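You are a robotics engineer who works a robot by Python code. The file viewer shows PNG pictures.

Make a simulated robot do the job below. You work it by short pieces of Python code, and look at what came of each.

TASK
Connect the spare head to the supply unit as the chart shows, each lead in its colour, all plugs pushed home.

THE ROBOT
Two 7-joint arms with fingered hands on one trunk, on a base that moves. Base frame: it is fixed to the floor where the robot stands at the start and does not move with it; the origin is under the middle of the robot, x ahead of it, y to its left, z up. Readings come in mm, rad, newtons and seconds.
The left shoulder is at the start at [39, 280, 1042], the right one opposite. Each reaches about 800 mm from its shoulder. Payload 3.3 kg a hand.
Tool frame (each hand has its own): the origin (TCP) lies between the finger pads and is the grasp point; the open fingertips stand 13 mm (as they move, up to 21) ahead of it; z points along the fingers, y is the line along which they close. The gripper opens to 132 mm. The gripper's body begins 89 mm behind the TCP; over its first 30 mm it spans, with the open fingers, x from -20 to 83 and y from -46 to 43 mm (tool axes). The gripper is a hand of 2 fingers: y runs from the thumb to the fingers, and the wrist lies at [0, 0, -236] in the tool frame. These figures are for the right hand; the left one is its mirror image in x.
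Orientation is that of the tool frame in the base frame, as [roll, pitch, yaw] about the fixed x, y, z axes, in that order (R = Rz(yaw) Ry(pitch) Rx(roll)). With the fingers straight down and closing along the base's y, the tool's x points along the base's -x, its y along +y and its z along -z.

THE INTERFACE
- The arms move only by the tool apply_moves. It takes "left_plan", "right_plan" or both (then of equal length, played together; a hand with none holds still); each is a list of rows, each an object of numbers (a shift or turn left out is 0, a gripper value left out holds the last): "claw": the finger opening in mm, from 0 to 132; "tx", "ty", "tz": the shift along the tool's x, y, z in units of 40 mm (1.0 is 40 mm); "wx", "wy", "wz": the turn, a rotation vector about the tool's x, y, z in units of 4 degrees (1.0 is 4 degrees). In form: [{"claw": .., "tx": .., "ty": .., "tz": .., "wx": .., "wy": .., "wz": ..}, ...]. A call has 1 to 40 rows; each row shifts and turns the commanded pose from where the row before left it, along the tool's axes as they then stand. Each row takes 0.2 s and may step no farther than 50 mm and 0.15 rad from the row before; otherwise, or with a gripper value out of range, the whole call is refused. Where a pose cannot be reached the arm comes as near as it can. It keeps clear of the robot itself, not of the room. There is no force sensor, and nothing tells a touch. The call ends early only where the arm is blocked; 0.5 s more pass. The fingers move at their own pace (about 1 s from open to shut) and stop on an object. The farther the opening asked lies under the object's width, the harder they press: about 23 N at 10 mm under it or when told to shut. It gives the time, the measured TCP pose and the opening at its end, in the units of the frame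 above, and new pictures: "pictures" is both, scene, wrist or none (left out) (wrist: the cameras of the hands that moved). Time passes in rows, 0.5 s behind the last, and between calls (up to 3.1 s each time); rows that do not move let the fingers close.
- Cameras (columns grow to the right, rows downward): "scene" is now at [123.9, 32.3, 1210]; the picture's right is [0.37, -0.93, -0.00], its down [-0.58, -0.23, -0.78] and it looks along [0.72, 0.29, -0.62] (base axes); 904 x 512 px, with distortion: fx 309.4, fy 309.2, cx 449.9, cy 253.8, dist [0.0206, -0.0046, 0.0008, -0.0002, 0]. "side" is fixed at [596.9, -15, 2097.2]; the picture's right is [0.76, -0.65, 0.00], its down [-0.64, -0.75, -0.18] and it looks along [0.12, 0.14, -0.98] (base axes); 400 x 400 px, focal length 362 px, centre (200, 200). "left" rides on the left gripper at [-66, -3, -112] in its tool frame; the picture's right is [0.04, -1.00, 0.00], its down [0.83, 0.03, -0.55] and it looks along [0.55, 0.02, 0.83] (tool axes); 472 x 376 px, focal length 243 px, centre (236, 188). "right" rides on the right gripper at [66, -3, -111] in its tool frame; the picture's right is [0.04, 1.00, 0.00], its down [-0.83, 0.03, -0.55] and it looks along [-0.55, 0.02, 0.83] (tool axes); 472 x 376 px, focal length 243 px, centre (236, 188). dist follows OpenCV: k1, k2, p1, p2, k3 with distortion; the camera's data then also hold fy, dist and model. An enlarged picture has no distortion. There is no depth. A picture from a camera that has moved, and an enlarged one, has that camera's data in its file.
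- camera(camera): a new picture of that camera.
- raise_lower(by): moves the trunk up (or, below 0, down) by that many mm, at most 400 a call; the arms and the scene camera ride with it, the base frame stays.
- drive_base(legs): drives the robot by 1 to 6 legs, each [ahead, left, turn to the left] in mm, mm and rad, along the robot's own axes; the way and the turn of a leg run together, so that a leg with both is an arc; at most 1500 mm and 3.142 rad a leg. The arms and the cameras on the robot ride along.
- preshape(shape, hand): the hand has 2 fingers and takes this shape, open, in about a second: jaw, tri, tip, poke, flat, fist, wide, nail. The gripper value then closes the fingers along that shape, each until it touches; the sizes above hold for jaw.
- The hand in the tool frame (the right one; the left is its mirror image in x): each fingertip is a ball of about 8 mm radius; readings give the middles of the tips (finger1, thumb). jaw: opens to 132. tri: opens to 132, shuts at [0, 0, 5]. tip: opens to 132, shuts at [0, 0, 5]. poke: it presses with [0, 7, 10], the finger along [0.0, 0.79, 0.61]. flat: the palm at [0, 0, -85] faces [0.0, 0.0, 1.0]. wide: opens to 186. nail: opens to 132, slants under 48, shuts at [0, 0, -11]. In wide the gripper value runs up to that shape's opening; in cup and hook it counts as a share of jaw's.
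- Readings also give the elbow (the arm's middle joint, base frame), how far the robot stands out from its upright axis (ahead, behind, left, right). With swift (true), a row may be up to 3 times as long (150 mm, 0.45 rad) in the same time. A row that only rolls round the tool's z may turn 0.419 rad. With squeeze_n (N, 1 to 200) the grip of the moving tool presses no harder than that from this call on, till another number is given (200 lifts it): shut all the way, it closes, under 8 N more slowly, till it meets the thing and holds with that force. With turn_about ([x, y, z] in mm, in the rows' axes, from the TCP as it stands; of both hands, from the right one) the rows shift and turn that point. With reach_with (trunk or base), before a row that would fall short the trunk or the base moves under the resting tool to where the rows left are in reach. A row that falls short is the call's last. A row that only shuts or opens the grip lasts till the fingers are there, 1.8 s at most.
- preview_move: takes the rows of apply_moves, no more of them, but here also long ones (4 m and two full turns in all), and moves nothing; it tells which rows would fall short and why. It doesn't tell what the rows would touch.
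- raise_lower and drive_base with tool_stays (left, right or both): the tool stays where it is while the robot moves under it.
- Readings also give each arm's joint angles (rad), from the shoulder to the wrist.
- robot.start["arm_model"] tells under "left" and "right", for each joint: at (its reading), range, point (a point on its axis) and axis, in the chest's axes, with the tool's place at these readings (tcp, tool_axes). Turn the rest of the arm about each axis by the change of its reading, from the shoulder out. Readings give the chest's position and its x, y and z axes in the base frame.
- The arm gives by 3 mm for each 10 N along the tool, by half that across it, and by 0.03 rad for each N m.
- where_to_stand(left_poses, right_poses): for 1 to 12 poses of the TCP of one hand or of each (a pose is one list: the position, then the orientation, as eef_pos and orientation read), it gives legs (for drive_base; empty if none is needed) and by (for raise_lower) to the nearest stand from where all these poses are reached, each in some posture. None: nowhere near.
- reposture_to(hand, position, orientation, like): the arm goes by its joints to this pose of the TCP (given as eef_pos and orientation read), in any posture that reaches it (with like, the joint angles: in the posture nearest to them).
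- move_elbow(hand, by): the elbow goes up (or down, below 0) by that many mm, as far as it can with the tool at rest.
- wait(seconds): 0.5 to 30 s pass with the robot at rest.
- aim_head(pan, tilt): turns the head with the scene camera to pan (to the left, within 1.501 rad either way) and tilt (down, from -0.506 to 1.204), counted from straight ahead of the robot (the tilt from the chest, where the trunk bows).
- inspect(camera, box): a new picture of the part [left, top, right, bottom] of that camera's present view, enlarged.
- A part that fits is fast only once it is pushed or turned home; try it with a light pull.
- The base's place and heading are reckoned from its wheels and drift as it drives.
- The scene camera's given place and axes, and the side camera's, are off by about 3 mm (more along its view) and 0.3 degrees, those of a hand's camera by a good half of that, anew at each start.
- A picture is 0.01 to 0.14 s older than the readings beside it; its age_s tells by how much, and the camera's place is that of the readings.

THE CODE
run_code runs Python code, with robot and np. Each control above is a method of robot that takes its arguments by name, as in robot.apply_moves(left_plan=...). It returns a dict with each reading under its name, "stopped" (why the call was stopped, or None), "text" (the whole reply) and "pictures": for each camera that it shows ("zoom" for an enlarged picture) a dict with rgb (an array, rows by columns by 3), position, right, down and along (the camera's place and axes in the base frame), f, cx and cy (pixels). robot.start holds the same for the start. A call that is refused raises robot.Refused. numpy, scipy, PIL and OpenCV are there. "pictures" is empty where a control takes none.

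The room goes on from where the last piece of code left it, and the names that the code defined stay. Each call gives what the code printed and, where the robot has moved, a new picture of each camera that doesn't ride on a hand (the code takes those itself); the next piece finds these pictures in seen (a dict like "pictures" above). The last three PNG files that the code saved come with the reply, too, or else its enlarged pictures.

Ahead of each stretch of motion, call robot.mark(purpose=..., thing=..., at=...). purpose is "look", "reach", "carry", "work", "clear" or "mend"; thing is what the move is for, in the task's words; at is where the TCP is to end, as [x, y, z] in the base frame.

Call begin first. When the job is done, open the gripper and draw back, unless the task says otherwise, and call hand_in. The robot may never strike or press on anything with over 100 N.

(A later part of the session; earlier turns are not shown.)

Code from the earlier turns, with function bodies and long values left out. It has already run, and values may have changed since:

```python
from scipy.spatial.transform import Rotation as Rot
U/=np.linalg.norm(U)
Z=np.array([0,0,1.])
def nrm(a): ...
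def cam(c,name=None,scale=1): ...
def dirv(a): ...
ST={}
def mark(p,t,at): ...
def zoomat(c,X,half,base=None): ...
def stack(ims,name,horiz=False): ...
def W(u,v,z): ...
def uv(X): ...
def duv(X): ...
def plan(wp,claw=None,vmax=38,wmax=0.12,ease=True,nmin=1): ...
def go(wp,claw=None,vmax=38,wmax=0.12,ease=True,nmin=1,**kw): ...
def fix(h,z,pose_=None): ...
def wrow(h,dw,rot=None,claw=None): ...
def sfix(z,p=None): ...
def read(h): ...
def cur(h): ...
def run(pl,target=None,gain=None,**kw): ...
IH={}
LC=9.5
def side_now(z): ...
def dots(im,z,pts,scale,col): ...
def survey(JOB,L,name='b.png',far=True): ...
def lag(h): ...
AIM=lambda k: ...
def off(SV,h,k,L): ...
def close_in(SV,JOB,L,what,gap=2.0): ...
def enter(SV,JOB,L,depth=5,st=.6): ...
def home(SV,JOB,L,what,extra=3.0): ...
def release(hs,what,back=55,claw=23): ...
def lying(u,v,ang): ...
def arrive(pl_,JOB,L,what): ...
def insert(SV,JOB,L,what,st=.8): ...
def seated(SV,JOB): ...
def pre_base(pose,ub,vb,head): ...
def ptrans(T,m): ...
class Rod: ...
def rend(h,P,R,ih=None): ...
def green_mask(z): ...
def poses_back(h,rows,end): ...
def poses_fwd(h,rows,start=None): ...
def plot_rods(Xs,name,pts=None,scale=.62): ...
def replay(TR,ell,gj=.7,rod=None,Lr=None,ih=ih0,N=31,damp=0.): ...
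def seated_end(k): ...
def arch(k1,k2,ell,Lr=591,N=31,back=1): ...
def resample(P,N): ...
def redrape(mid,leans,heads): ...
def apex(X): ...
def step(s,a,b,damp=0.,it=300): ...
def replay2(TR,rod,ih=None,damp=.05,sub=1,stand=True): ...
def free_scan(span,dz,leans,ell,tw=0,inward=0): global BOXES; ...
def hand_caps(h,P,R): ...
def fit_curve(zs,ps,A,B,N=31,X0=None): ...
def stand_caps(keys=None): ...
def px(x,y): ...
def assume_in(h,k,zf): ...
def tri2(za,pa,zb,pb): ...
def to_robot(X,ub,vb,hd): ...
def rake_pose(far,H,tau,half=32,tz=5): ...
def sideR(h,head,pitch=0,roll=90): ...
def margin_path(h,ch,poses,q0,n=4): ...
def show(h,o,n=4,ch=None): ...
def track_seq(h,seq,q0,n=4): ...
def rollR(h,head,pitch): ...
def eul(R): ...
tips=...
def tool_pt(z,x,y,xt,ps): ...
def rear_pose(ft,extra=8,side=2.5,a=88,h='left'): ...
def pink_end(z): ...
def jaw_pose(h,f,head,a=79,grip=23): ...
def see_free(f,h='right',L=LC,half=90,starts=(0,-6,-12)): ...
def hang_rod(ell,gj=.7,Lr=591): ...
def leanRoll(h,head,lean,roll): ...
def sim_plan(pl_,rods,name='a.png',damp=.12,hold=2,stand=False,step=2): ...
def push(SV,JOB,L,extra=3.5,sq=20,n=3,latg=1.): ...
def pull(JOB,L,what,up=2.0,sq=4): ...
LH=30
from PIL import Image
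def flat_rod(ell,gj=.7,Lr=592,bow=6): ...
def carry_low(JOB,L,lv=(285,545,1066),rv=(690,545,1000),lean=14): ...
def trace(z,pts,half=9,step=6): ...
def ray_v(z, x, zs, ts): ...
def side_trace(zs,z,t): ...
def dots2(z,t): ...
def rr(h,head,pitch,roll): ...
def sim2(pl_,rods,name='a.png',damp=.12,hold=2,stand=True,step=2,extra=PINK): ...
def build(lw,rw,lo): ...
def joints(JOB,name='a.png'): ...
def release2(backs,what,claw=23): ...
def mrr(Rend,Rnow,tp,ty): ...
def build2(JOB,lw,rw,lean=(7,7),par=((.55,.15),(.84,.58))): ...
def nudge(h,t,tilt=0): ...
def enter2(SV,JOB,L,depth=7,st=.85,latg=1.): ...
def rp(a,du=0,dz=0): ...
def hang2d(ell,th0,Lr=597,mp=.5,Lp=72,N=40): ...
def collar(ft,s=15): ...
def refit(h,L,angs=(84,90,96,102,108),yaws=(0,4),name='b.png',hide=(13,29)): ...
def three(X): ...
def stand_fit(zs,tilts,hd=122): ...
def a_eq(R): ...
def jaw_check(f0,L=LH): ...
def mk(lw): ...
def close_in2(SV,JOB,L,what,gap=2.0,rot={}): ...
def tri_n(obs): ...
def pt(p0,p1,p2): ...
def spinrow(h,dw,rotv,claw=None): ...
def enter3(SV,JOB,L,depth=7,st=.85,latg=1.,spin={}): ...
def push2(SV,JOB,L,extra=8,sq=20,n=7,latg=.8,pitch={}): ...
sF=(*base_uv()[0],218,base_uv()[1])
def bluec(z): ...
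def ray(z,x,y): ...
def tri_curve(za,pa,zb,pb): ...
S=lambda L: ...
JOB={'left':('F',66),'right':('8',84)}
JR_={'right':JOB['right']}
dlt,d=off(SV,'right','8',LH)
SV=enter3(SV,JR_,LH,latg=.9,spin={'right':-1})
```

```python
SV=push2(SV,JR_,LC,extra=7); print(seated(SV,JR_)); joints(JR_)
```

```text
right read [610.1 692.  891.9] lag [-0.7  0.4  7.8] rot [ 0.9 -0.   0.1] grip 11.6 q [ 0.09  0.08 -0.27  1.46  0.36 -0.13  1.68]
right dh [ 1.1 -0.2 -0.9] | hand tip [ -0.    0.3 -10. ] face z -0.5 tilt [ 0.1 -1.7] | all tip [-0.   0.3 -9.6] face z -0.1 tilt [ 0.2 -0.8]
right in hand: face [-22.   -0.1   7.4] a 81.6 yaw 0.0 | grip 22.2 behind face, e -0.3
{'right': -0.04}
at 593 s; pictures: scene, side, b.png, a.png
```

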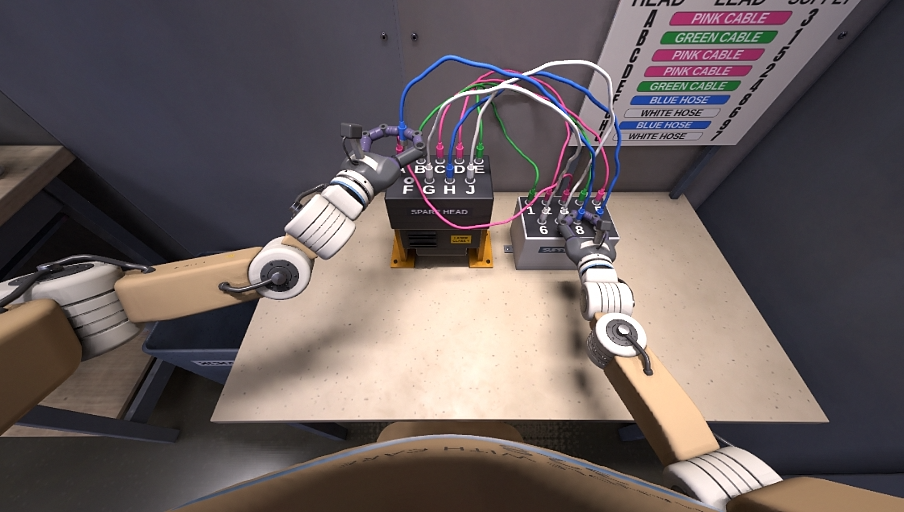

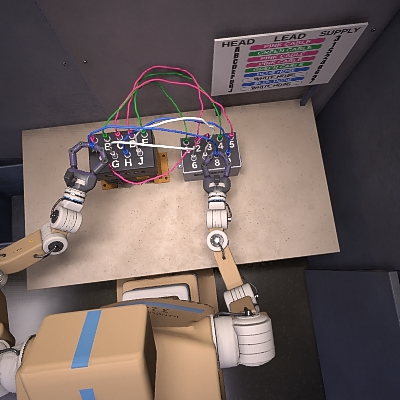

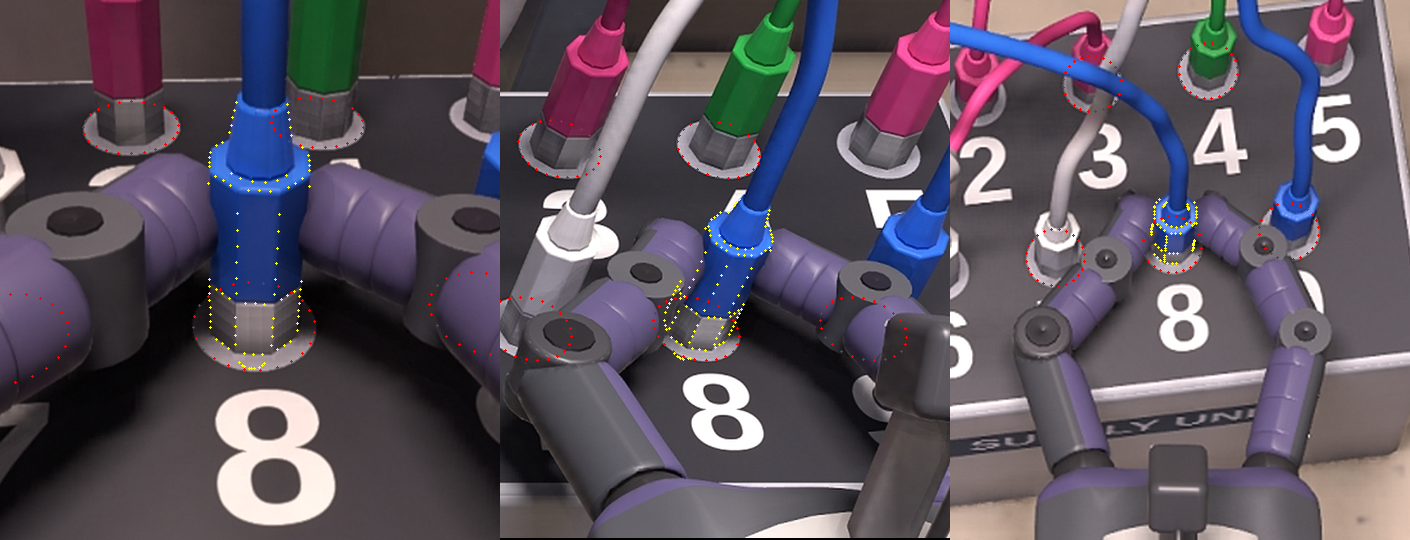

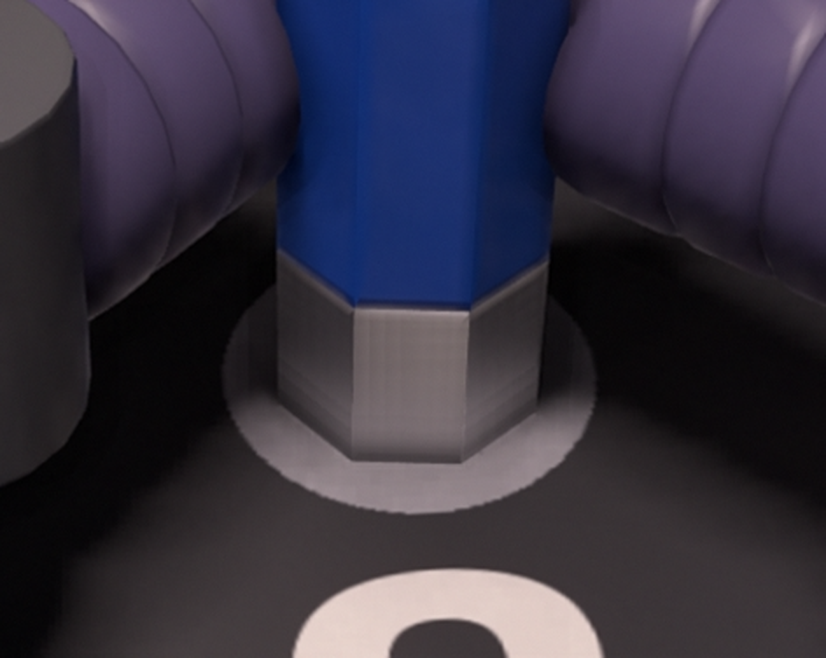

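```python
SV=pull(JR_,LC,'blue hose F-8',up=2.5); print(seated(SV,JR_)); joints(JR_)
b_sc=cam('scene'); b_sd=cam('side')
zA=sfix(zoomat('scene',W(390,630,990),105,b_sc)); zB=side_now(zoomat('side',W(390,650,990),52,b_sd))
stack([Image.fromarray(np.array(zA['rgb']).astype(np.uint8)),Image.fromarray(np.array(zB['rgb']).astype(np.uint8)).resize((800,800),Image.LANCZOS)],'b.png',True)
```

```text
right read [610.6 691.9 893.2] lag [-0.2  0.3 -1.2] rot [-0.1 -0.   0.2] grip 11.5 q [ 0.08  0.1  -0.29  1.49  0.37 -0.18  1.69]
right dh [ 1.   0.4 -1.2] | hand tip [-0.   0.1 -9.4] face z 0.1 tilt [ 0.2 -0.9] | all tip [ 0.   0.4 -9.6] face z -0.1 tilt [ 0.3 -0.5]
right in hand: face [-23.2  -0.8   8.8] a 80.4 yaw -0.1 | grip 23.6 behind face, e 0.4
{'right': 0.14}
at 594 s; pictures: scene, side, a.png, b.png
```

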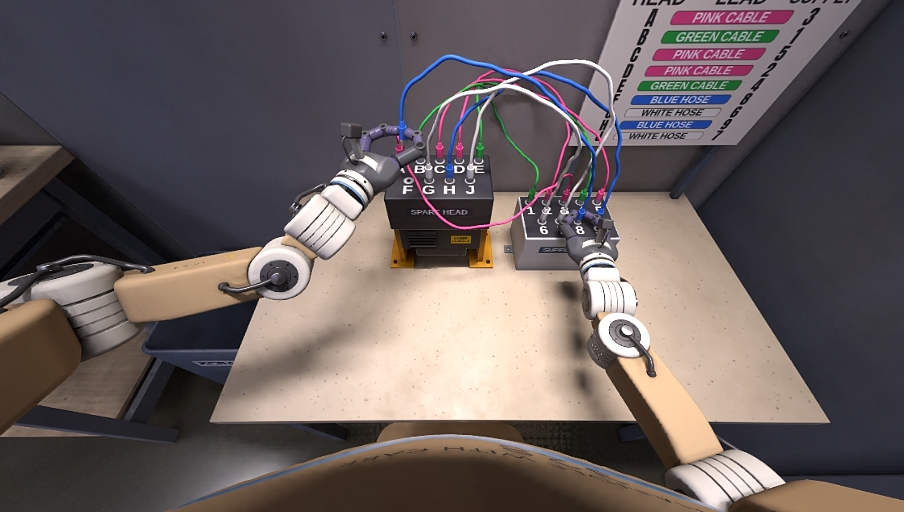

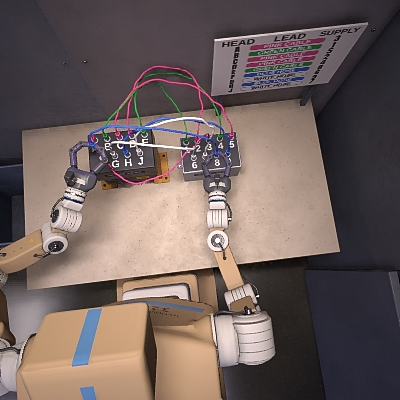

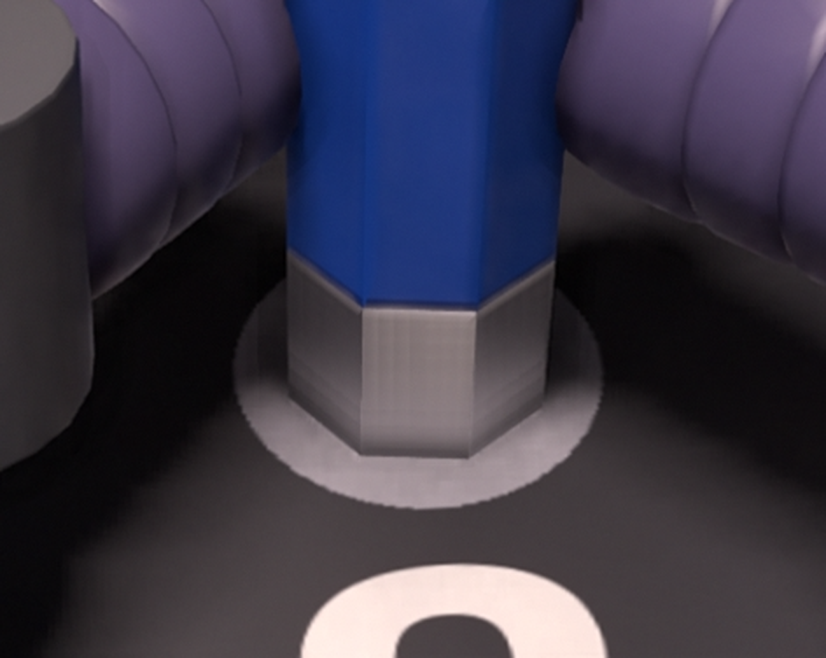

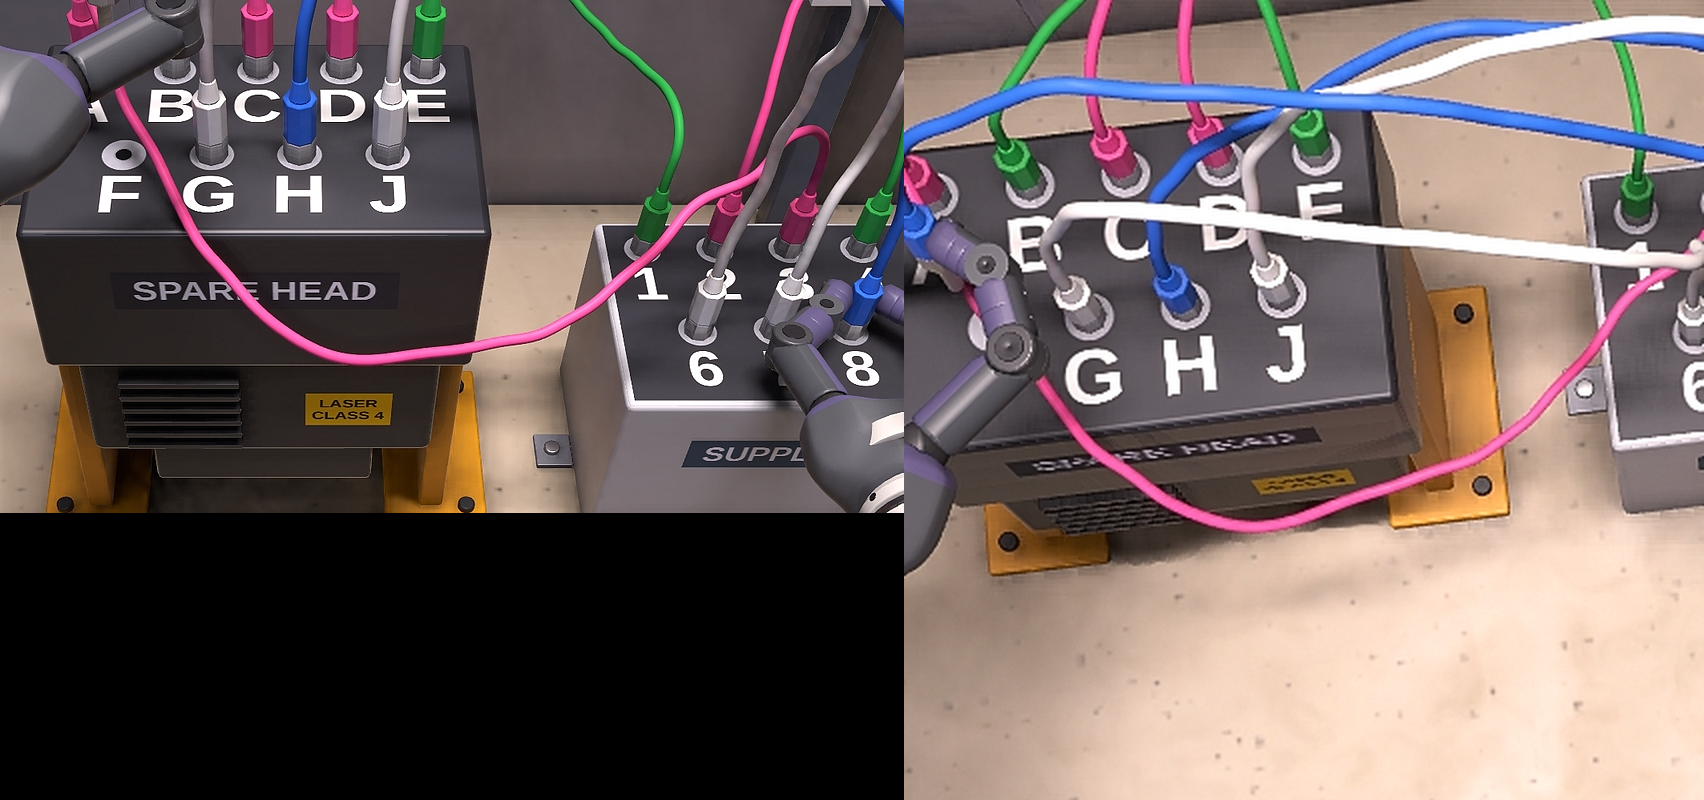

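```python
pa=[(160,170),(180,207),(200,243),(230,275),(265,315),(295,341),(325,355),(360,359),(420,353),(480,345),(540,334),(580,312),(620,275),(660,243),(700,203)]
pb=S([(1045,385),(1085,440),(1130,472),(1180,505),(1220,521),(1260,527),(1320,510),(1380,488),(1450,466),(1505,441),(1560,378),(1610,320)])
res=tri_curve(zA,pa,zB,pb)
for o in res: print(o)
```

```text
[[262.0, 663.0, 1003.0]]
[[274.0, 641.0, 993.0]]
[[289.0, 629.0, 981.0]]
[[306.0, 617.0, 966.0]]
[[320.0, 610.0, 957.0]]
[[336.0, 607.0, 952.0]]
[[361.0, 613.0, 945.0]]
[[386.0, 621.0, 942.0]]
[[417.0, 627.0, 940.0]]
[[442.0, 633.0, 948.0]]
[[468.0, 656.0, 956.0]]
[[492.0, 679.0, 954.0]]
at 594 s; pictures: none, as the robot has not moved
```

```python
Pr,Rr=cur('right'); hr=nrm(Rr[:,2]-Z*Rr[2,2])
Rg=rollR('right',106,10); CP=W(350,610,948); gpP=(CP-Rg[:,2]*3.5,Rg); pre=(gpP[0]-Rg[:,2]*28,Rg)
wr=[(Pr-hr*26+Z*3,Rr),(Pr-hr*66+Z*14,Rr),(W(540,570,935),rr('right',93,10,65)),(W(430,555,952),rr('right',103,10,18)),pre]
pl_=plan({'right':wr},vmax=32)
pl_['right_plan']=[{'claw':18.5}]+pl_['right_plan']
for r_ in pl_['right_plan'][8:]: r_['claw']=24
t_=robot.preview_move(**pl_)['text']; print(len(pl_['right_plan']),t_[:300])
track_seq('right',[(sF,p) for p in [cur('right')]+wr+[gpP,(gpP[0]+U*35+Z*32,Rg)]],ST['right_joint angles'])
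print('camera',uv(gpP[0]+Rg@np.array([83,0,-111])))
```

```text
20 every row is in reach
right fingertips at the last pose, as now bent (base frame): [[602.0, 303.0, 966.0], [601.0, 299.0, 940.0]]
   0 [611. 692. 894.] [ 0.11  0.11 -0.31  1.47  0.39 -0.18  1.71] m 0.50 e 0.0 elbow [627. 201. 975.]
   1 [608. 666. 897.] [ 0.03  0.14 -0.35  1.58  0.44 -0.2   1.7 ] m 0.52 e 0.0 elbow [633. 178. 972.]
   2 [603. 626. 908.] [-0.1   0.17 -0.39  1.75  0.51 -0.24  1.65] m 0.55 e 0.0 elbow [640. 141. 971.]
   3 [540. 570. 935.] [-0.23  0.28 -0.56  2.01  0.55 -0.29  1.18] m 0.50 e 0.0 elbow [669. 103. 980.]
   4 [430. 555. 952.] [-0.13  0.22 -0.82  2.01  0.63 -0.35  0.24] m 0.50 e 0.0 elbow [645. 126. 973.]
   5 [359. 580. 953.] [ 0.04  0.07 -0.94  1.82  0.68 -0.36 -0.08] m 0.47 e 0.0 elbow [601. 171. 970.]
   6 [351. 607. 949.] [ 0.12  0.05 -0.94  1.71  0.66 -0.37 -0.01] m 0.45 e 0.0 elbow [595. 197. 973.]
   7 [386. 607. 981.] [ 0.13  0.16 -0.92  1.9   0.65 -0.5  -0.01] m 0.48 e 0.0 elbow [627. 199. 974.]
camera [301.3  478.73 967.88]
at 594 s; pictures: scene, side
```

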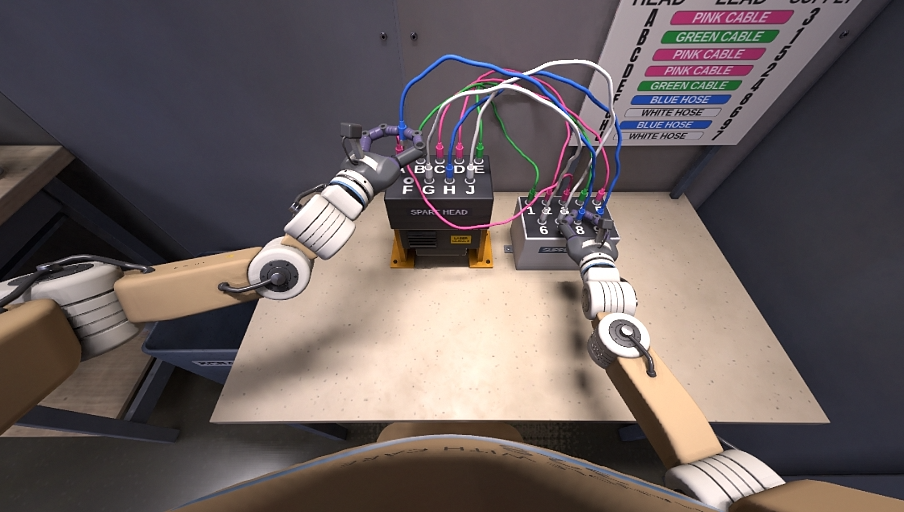

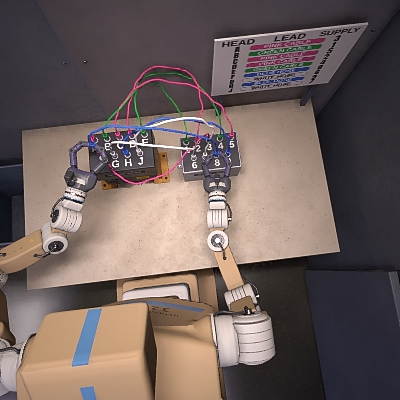

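```python
mark('reach','pink cable A-3 (to hold it clear of socket F)',gpP[0])
run(pl_,gain=0.7,squeeze_n=200)
def pink_views():
    b_sc=cam('scene'); b_sd=cam('side'); ps=read('right')
    zs=[sfix(zoomat('scene',CP,45,b_sc)),fix('right',zoomat('right',CP,110,fix('right',cam('right'),ps)),ps),side_now(zoomat('side',CP,22,b_sd))]
    ims=[]
    for z,sc in zip(zs,(1,1.36,1.28)):
        im=Image.fromarray(np.array(z['rgb']).astype(np.uint8)); im=im.resize((int(im.width*sc),int(im.height*sc)),Image.LANCZOS)
        dots(im,z,resample([W(*o[0]) for o in res[1:9]],40)[0],sc,(255,255,0)); dots(im,z,np.array(tips('right',ps)+[CP]),sc,(0,255,0)); ims.append(im)
    ims[0]=ims[0].crop((130,0,780,513)); stack(ims,'a.png',True); return zs
zs=pink_views()
```

```text
right read [357.5 582.  953.4] lag [-1.1  1.8 -0.1] rot [-0.1 -0.1  0.1] grip 22.6 q [-0.04  0.02 -0.84  1.85  0.58 -0.35 -0.15]
at 600 s; pictures: scene, side, a.png
```

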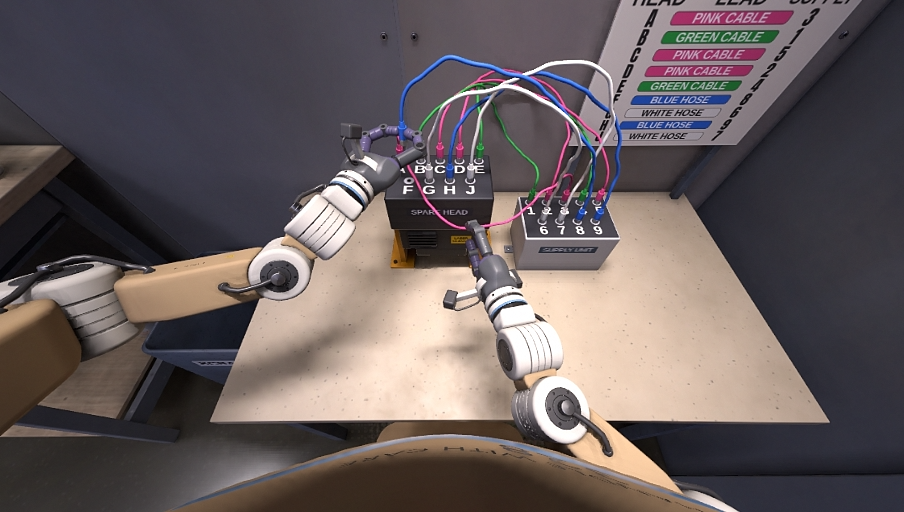

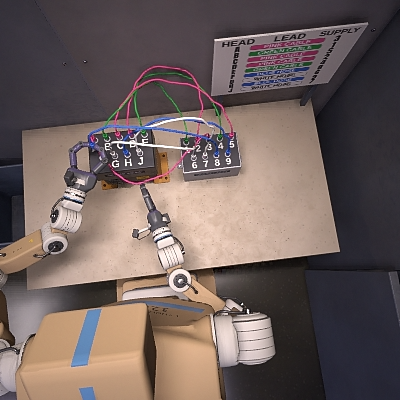

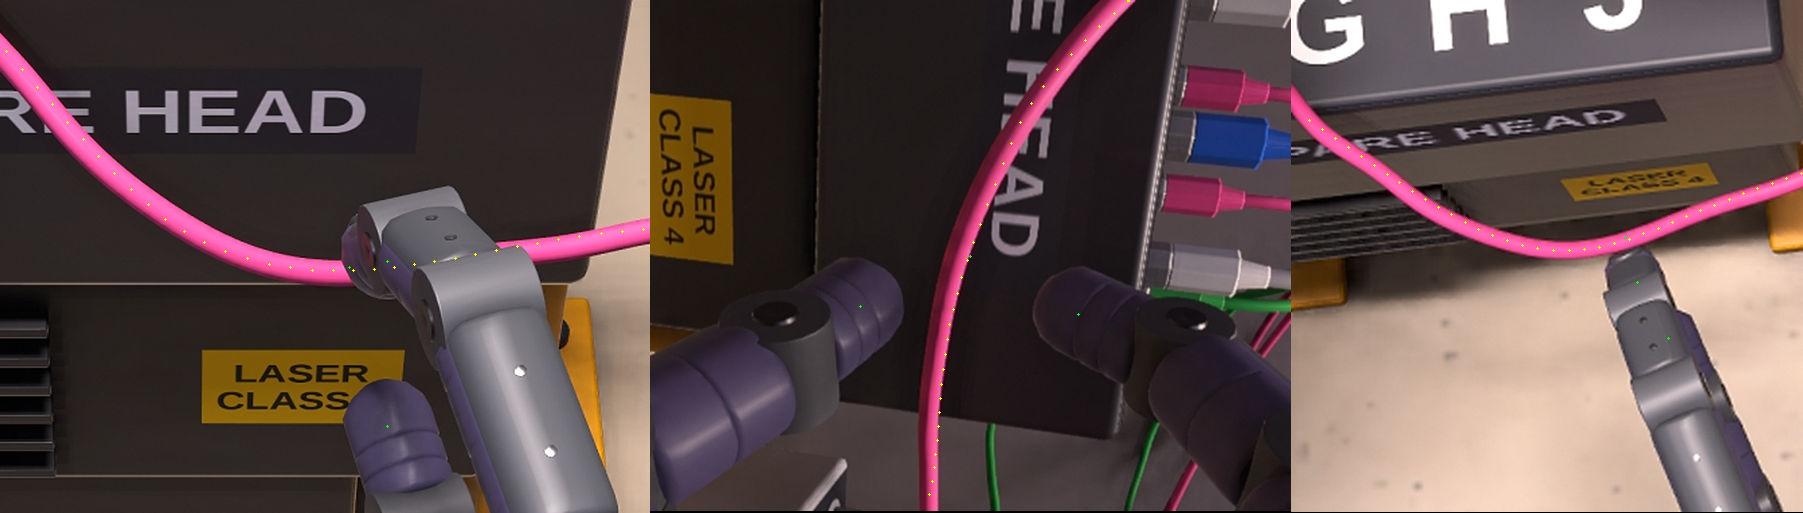

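```python
CP=W(350,610,946); gpP=(CP-Rg[:,2]*3.5,Rg)
pl_=plan({'right':[gpP]},vmax=12,claw={'right':16})
run(pl_,squeeze_n=4)
run({'right_plan':[{'claw':0}]},squeeze_n=4)
zs=pink_views()
```

```text
right read [352.6 606.1 946.2] lag [ 1.6 -0.6 -0.4] rot [-0.1 -0.1  0.1] grip 16.1 q [ 0.02 -0.01 -0.81  1.74  0.55 -0.33 -0.1 ]
right read [352.8 605.9 946.4] lag [ 1.8 -0.8 -0.2] rot [-0.1 -0.1  0.1] grip 0.0 q [ 0.02 -0.01 -0.81  1.74  0.55 -0.33 -0.1 ]
at 602 s; pictures: scene, side, a.png
```

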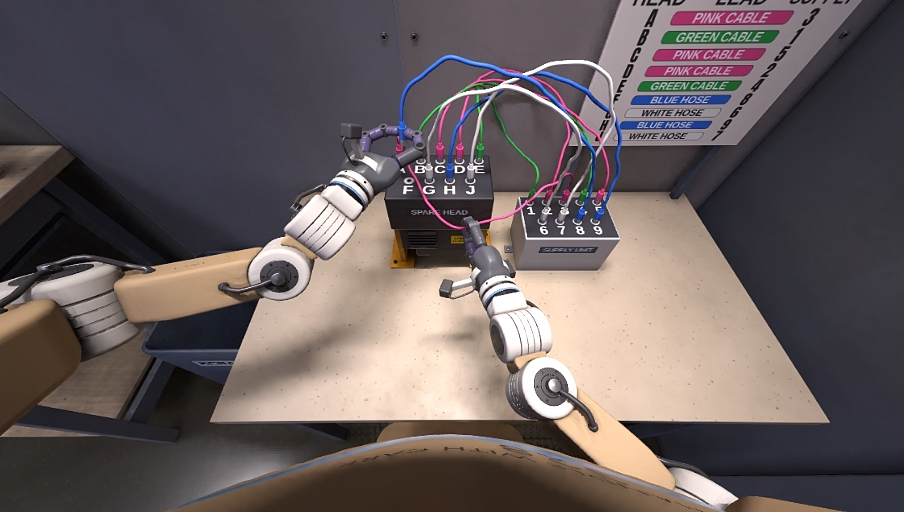

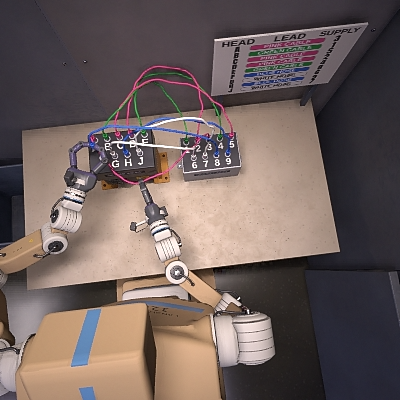

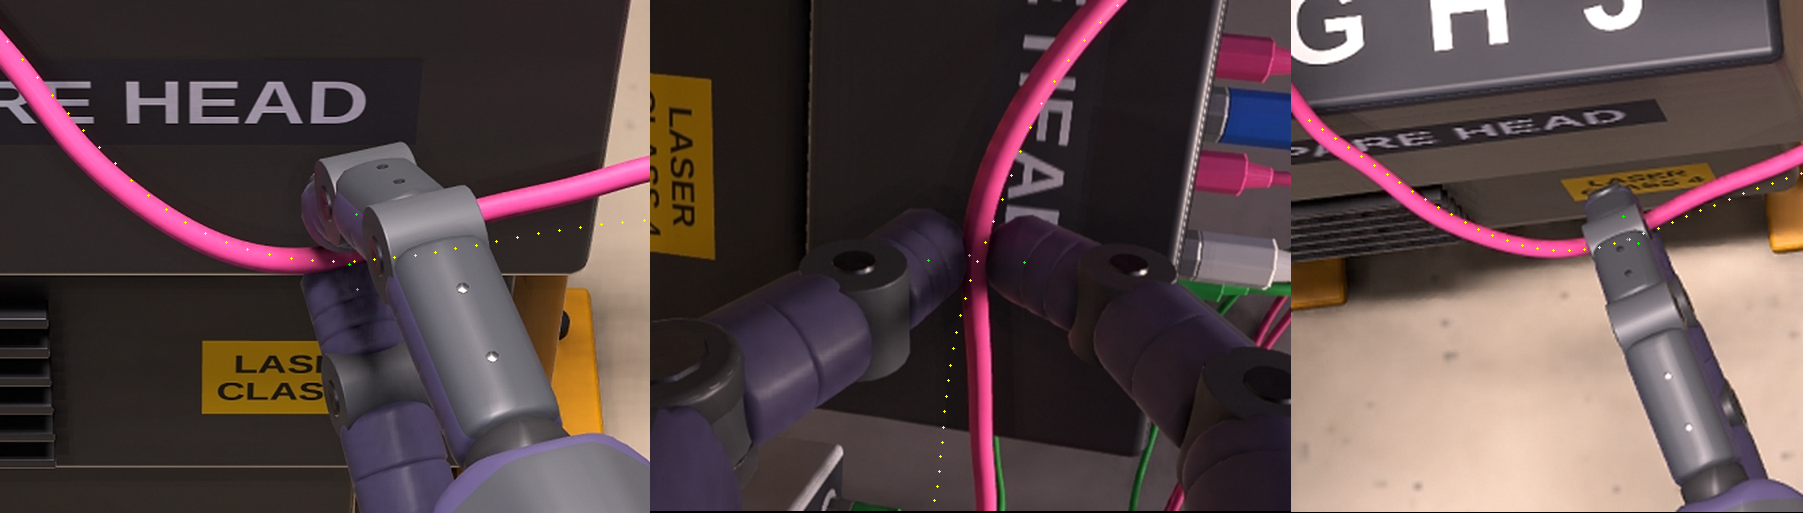

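```python
P,R=cur('right'); tgt=P+U*28+Z*32
mark('work','pink cable A-3 (held clear of socket F)',tgt)
go({'right':[(tgt,R)]},vmax=10)
JL_={'left':JOB['left']}
SV=survey(JL_,LH)
b_sc=cam('scene'); z=sfix(zoomat('scene',W(320,660,1000),100,b_sc)); Image.fromarray(np.array(z['rgb']).astype(np.uint8)).save('a.png')
```

```text
right read [380.8 606.  979.1] lag [ 1.8 -0.7  0.5] rot [-0.1 -0.1  0.1] grip 0.0 q [ 0.02  0.06 -0.77  1.91  0.53 -0.46 -0.12]
left dh [-0.1 -2.7  1.4] | hand tip [-1.8  3.1 46.7] face z 76.6 tilt [-1.6 -4.8] | all tip [-2.   2.6 47.3] face z 77.2 tilt [-1.4 -4.7]
left in hand: face [ 21.4   0.8 -14.2] a 97.1 yaw 3.5 | grip 21.6 behind face, e 0.5
at 604 s; pictures: scene, side, b.png, a.png
```

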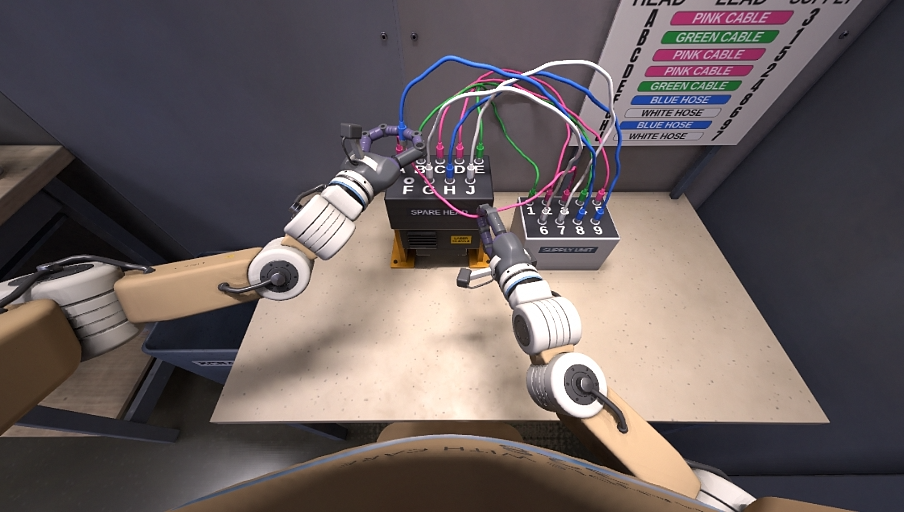

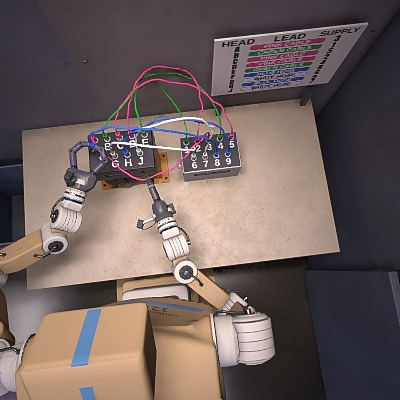

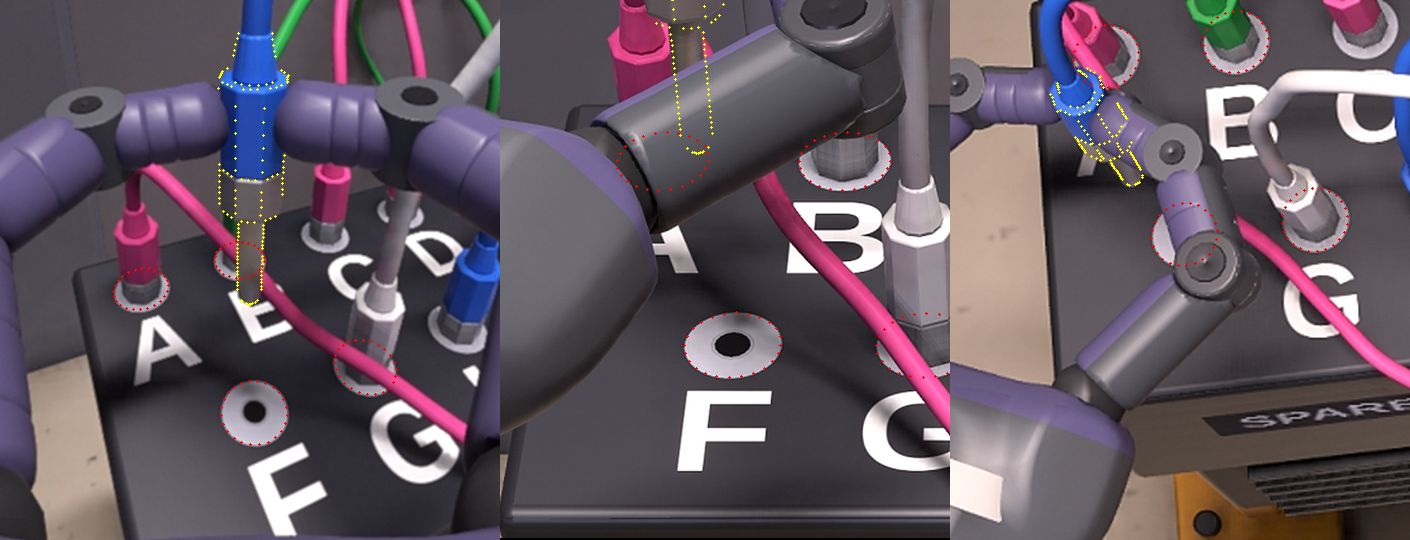

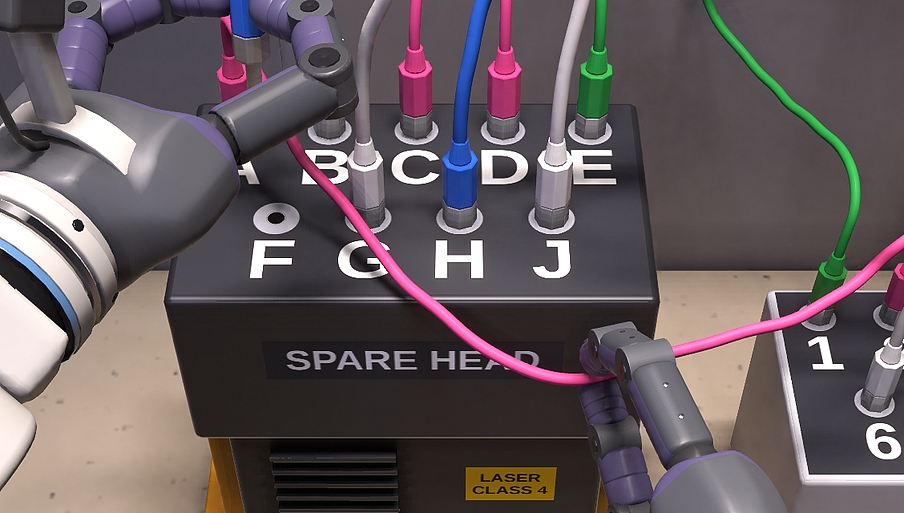

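```python
vs=SV['left']['views']
pa=[((x+90)/1.45,y/1.45) for x,y in [(150,172),(200,222),(240,258),(275,297),(320,335),(380,372),(420,400),(460,432)]]
pb=[((x-500+250)/1.05,y/1.05) for x,y in [(770,188),(790,222),(830,270),(880,326),(925,385)]]
r2=tri_curve(vs[0],pa,vs[1],pb)
for o in r2: print(o,[np.hypot(p[0]-239,p[1]-695).round(1) for p in o])
pb2=[((x-950+40)/1.35,y/1.35) for x,y in [(1240,224),(1275,255),(1310,292),(1360,348)]]
for o in tri_curve(vs[0],pa,vs[2],pb2): print(o)
```

```text
[[250.0, 700.0, 1026.0]] [np.float64(12.1)]
[[254.0, 693.0, 1024.0]] [np.float64(15.1)]
[[262.0, 683.0, 1020.0]] [np.float64(25.9)]
[[272.0, 673.0, 1014.0]] [np.float64(39.7)]
[[281.0, 664.0, 1007.0]] [np.float64(52.2)]
[[262.0, 687.0, 1017.0]]
[[271.0, 678.0, 1013.0]]
[[280.0, 667.0, 1008.0]]
[[290.0, 658.0, 994.0]]
at 604 s; pictures: none, as the robot has not moved
```

```python
h='left'; k,hd=JOB[h]; P,R=cur(h); dlt=off(SV,h,k,LH)[0]+Z*2.5; lat=dlt-Z*dlt[2]
tip=P+R@(IH[h][0]+IH[h][1]*LH); ax=np.cross(Z,dirv(hd)); Q=lambda f: Rot.from_rotvec(ax*np.radians(-3.5)*f).as_matrix()
Pr,Rr=cur('right')
wp={'left':[(tip+Q(.8)@(P-tip)+lat+Z*dlt[2]*.5,Q(.8)@R),(tip+Q(1)@(P-tip)+dlt,Q(1)@R)],'right':[(Pr+U*5+Z*3,Rr),(Pr+U*6+Z*4,Rr)]}
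mark('work','blue hose F-8',wp['left'][-1][0]-Z*32.5)
go(wp,vmax=11); SV=survey(JL_,LH)
```

```text
left read [ 244.1  703.9 1047.3] lag [-1.2 -1.1  0.3] rot [-0.1  0.2 -0.2] grip 7.7 q [ 0.81  0.46 -1.51  1.6   0.81 -0.38  2.4 ]
right read [387.1 604.9 983.5] lag [ 2.1 -1.8  0.9] rot [-0.1 -0.1  0.1] grip 0.0 q [ 0.03  0.08 -0.78  1.94  0.54 -0.49 -0.11]
left dh [ 0.4 -3.4  0.9] | hand tip [0.6 0.4 2.5] face z 32.5 tilt [-0.5 -2.3] | all tip [ 0.3 -0.5  3.5] face z 33.5 tilt [-0.2 -1.9]
left in hand: face [ 21.1   0.7 -14.6] a 97.3 yaw 3.6 | grip 21.2 behind face, e 0.1
at 605 s; pictures: scene, side, b.png
```

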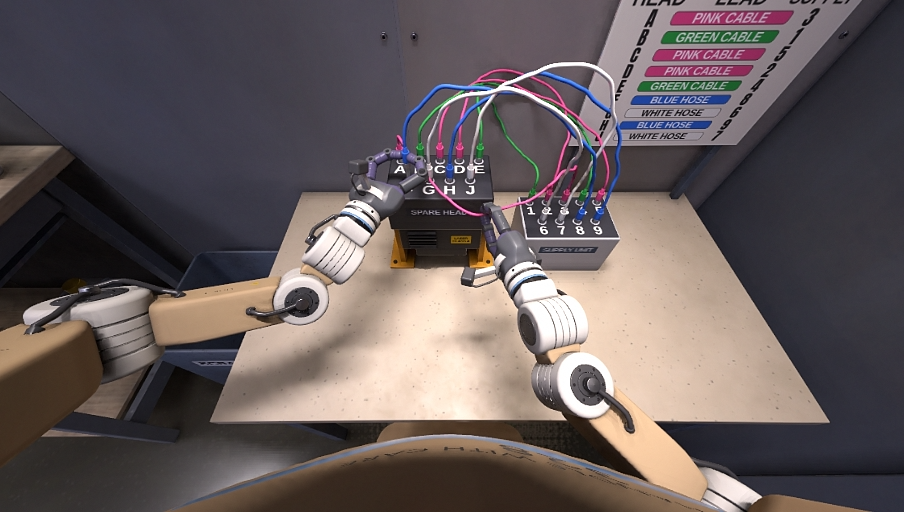

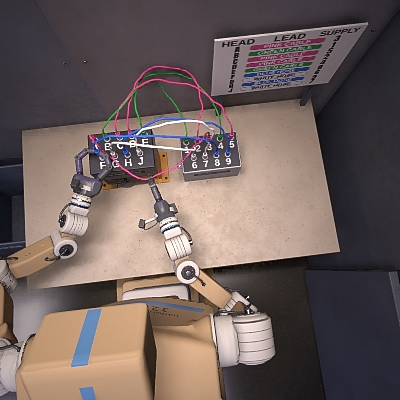

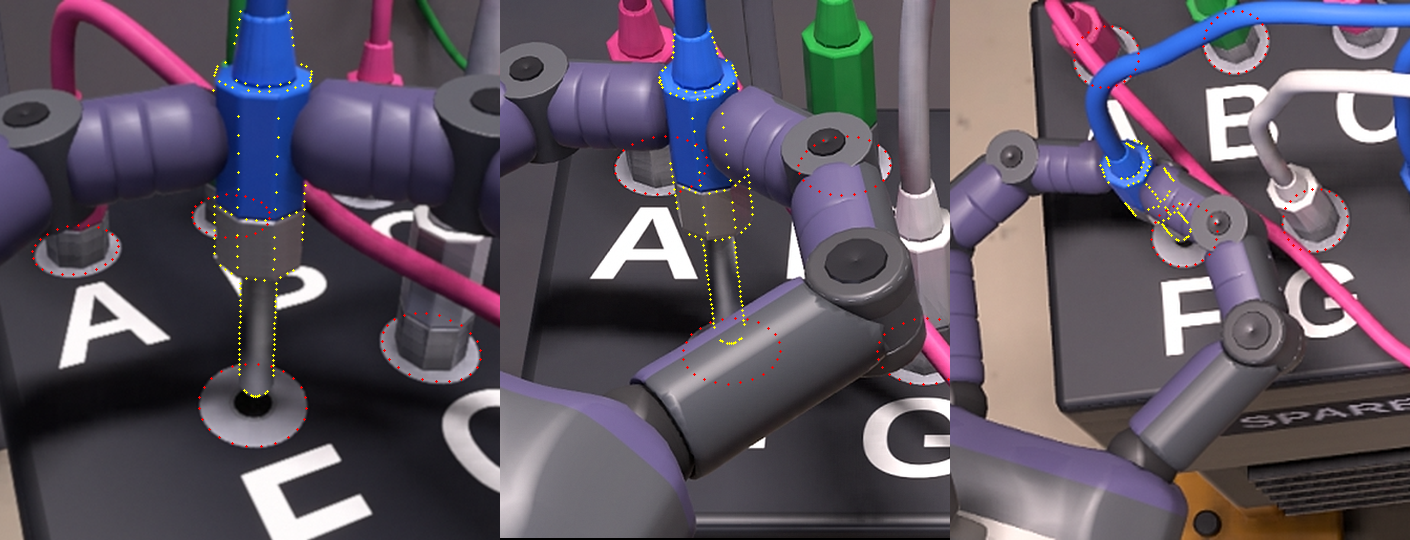

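```python
SV=enter3(SV,JL_,LH,latg=.85)
```

```text
left read [ 242.5  703.3 1036.9] lag [-2.4 -1.1  0.4] rot [-0.1  0.2 -0.2] grip 8.2 q [ 0.79  0.45 -1.51  1.57  0.82 -0.35  2.4 ]
left in hand: face [ 21.1   0.9 -14. ] a 95.9 yaw 4.0 | grip 21.2 behind face, e 0.7
left dh [ 0.5 -2.4  0.1] | hand tip [-0.1  0.3  8.1] face z 23.1 tilt [ 0.6 -0.3] | all tip [0.  0.7 8.1] face z 23.1 tilt [0.7 0.2]
left in hand: face [ 22.1   0.4 -12.7] a 95.0 yaw 3.6 | grip 22.1 behind face, e 1.3
at 607 s; pictures: scene, side, b.png
```

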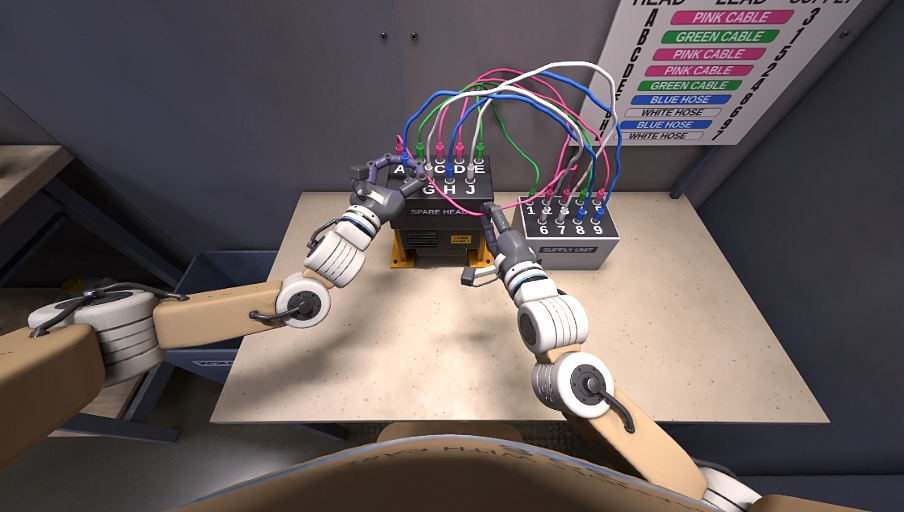

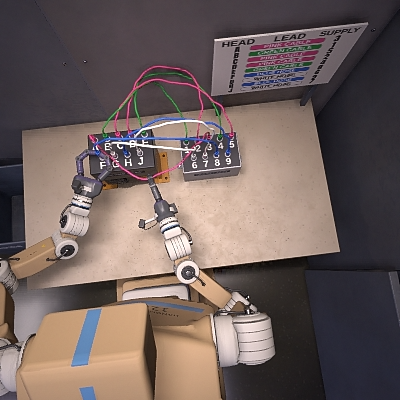

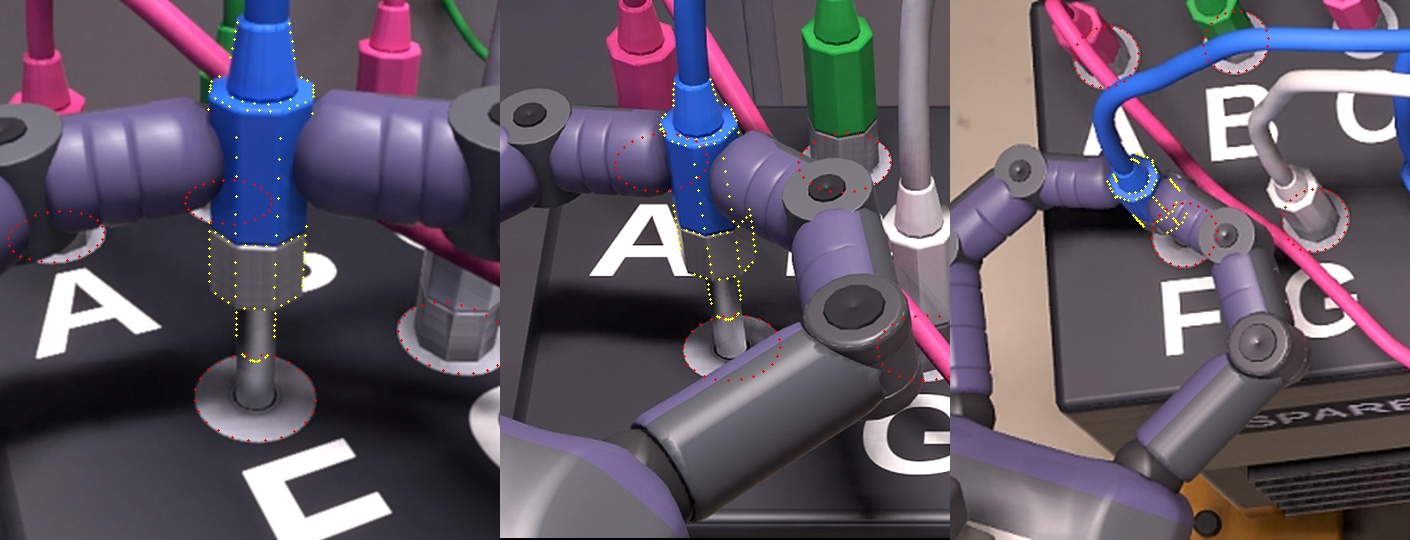

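```python
_run=run
def run(pl,**kw):
    n=len(pl['left_plan']); pl['right_plan']=[wrow('right',(-U*8-Z*4)/3 if 1<=i<=3 else np.zeros(3)) for i in range(n)]
    # keep the right pinch light: open value 0 was given at 4 N; the 20 N limit would apply to both, so ask an opening just under the cord
    for r_ in pl['right_plan']: r_['claw']=3.0
    return _run(pl,**kw)
try: SV=push2(SV,JL_,LC,extra=8,pitch={'left':4})
finally: run=_run
print(seated(SV,JL_)); joints(JL_)
```

```text
left read [ 243.9  704.9 1012.2] lag [-1.3  0.4  7.6] rot [ 0.3 -0.7  0.1] grip 8.4 q [ 0.76  0.44 -1.5   1.53  0.77 -0.35  2.44]
right read [377.8 607.1 978.6] lag [ 0.9  0.4 -0. ] rot [ 0.  -0.1  0.1] grip 4.1 q [ 0.03  0.06 -0.79  1.9   0.55 -0.47 -0.11]
left in hand: face [ 22.2   0.9 -11.5] a 92.2 yaw 4.8 | grip 22.1 behind face, e 1.4
left dh [ 1.2 -2.   0.6] | hand tip [  0.8   1.7 -10. ] face z -0.5 tilt [1.3 0.7] | all tip [ 0.6  1.5 -9.9] face z -0.4 tilt [1.1 0.5]
left in hand: face [ 21.    0.5 -11.7] a 91.3 yaw 4.1 | grip 21.0 behind face, e 0.8
{'left': 0.55}
at 609 s; pictures: scene, side, b.png, a.png
```

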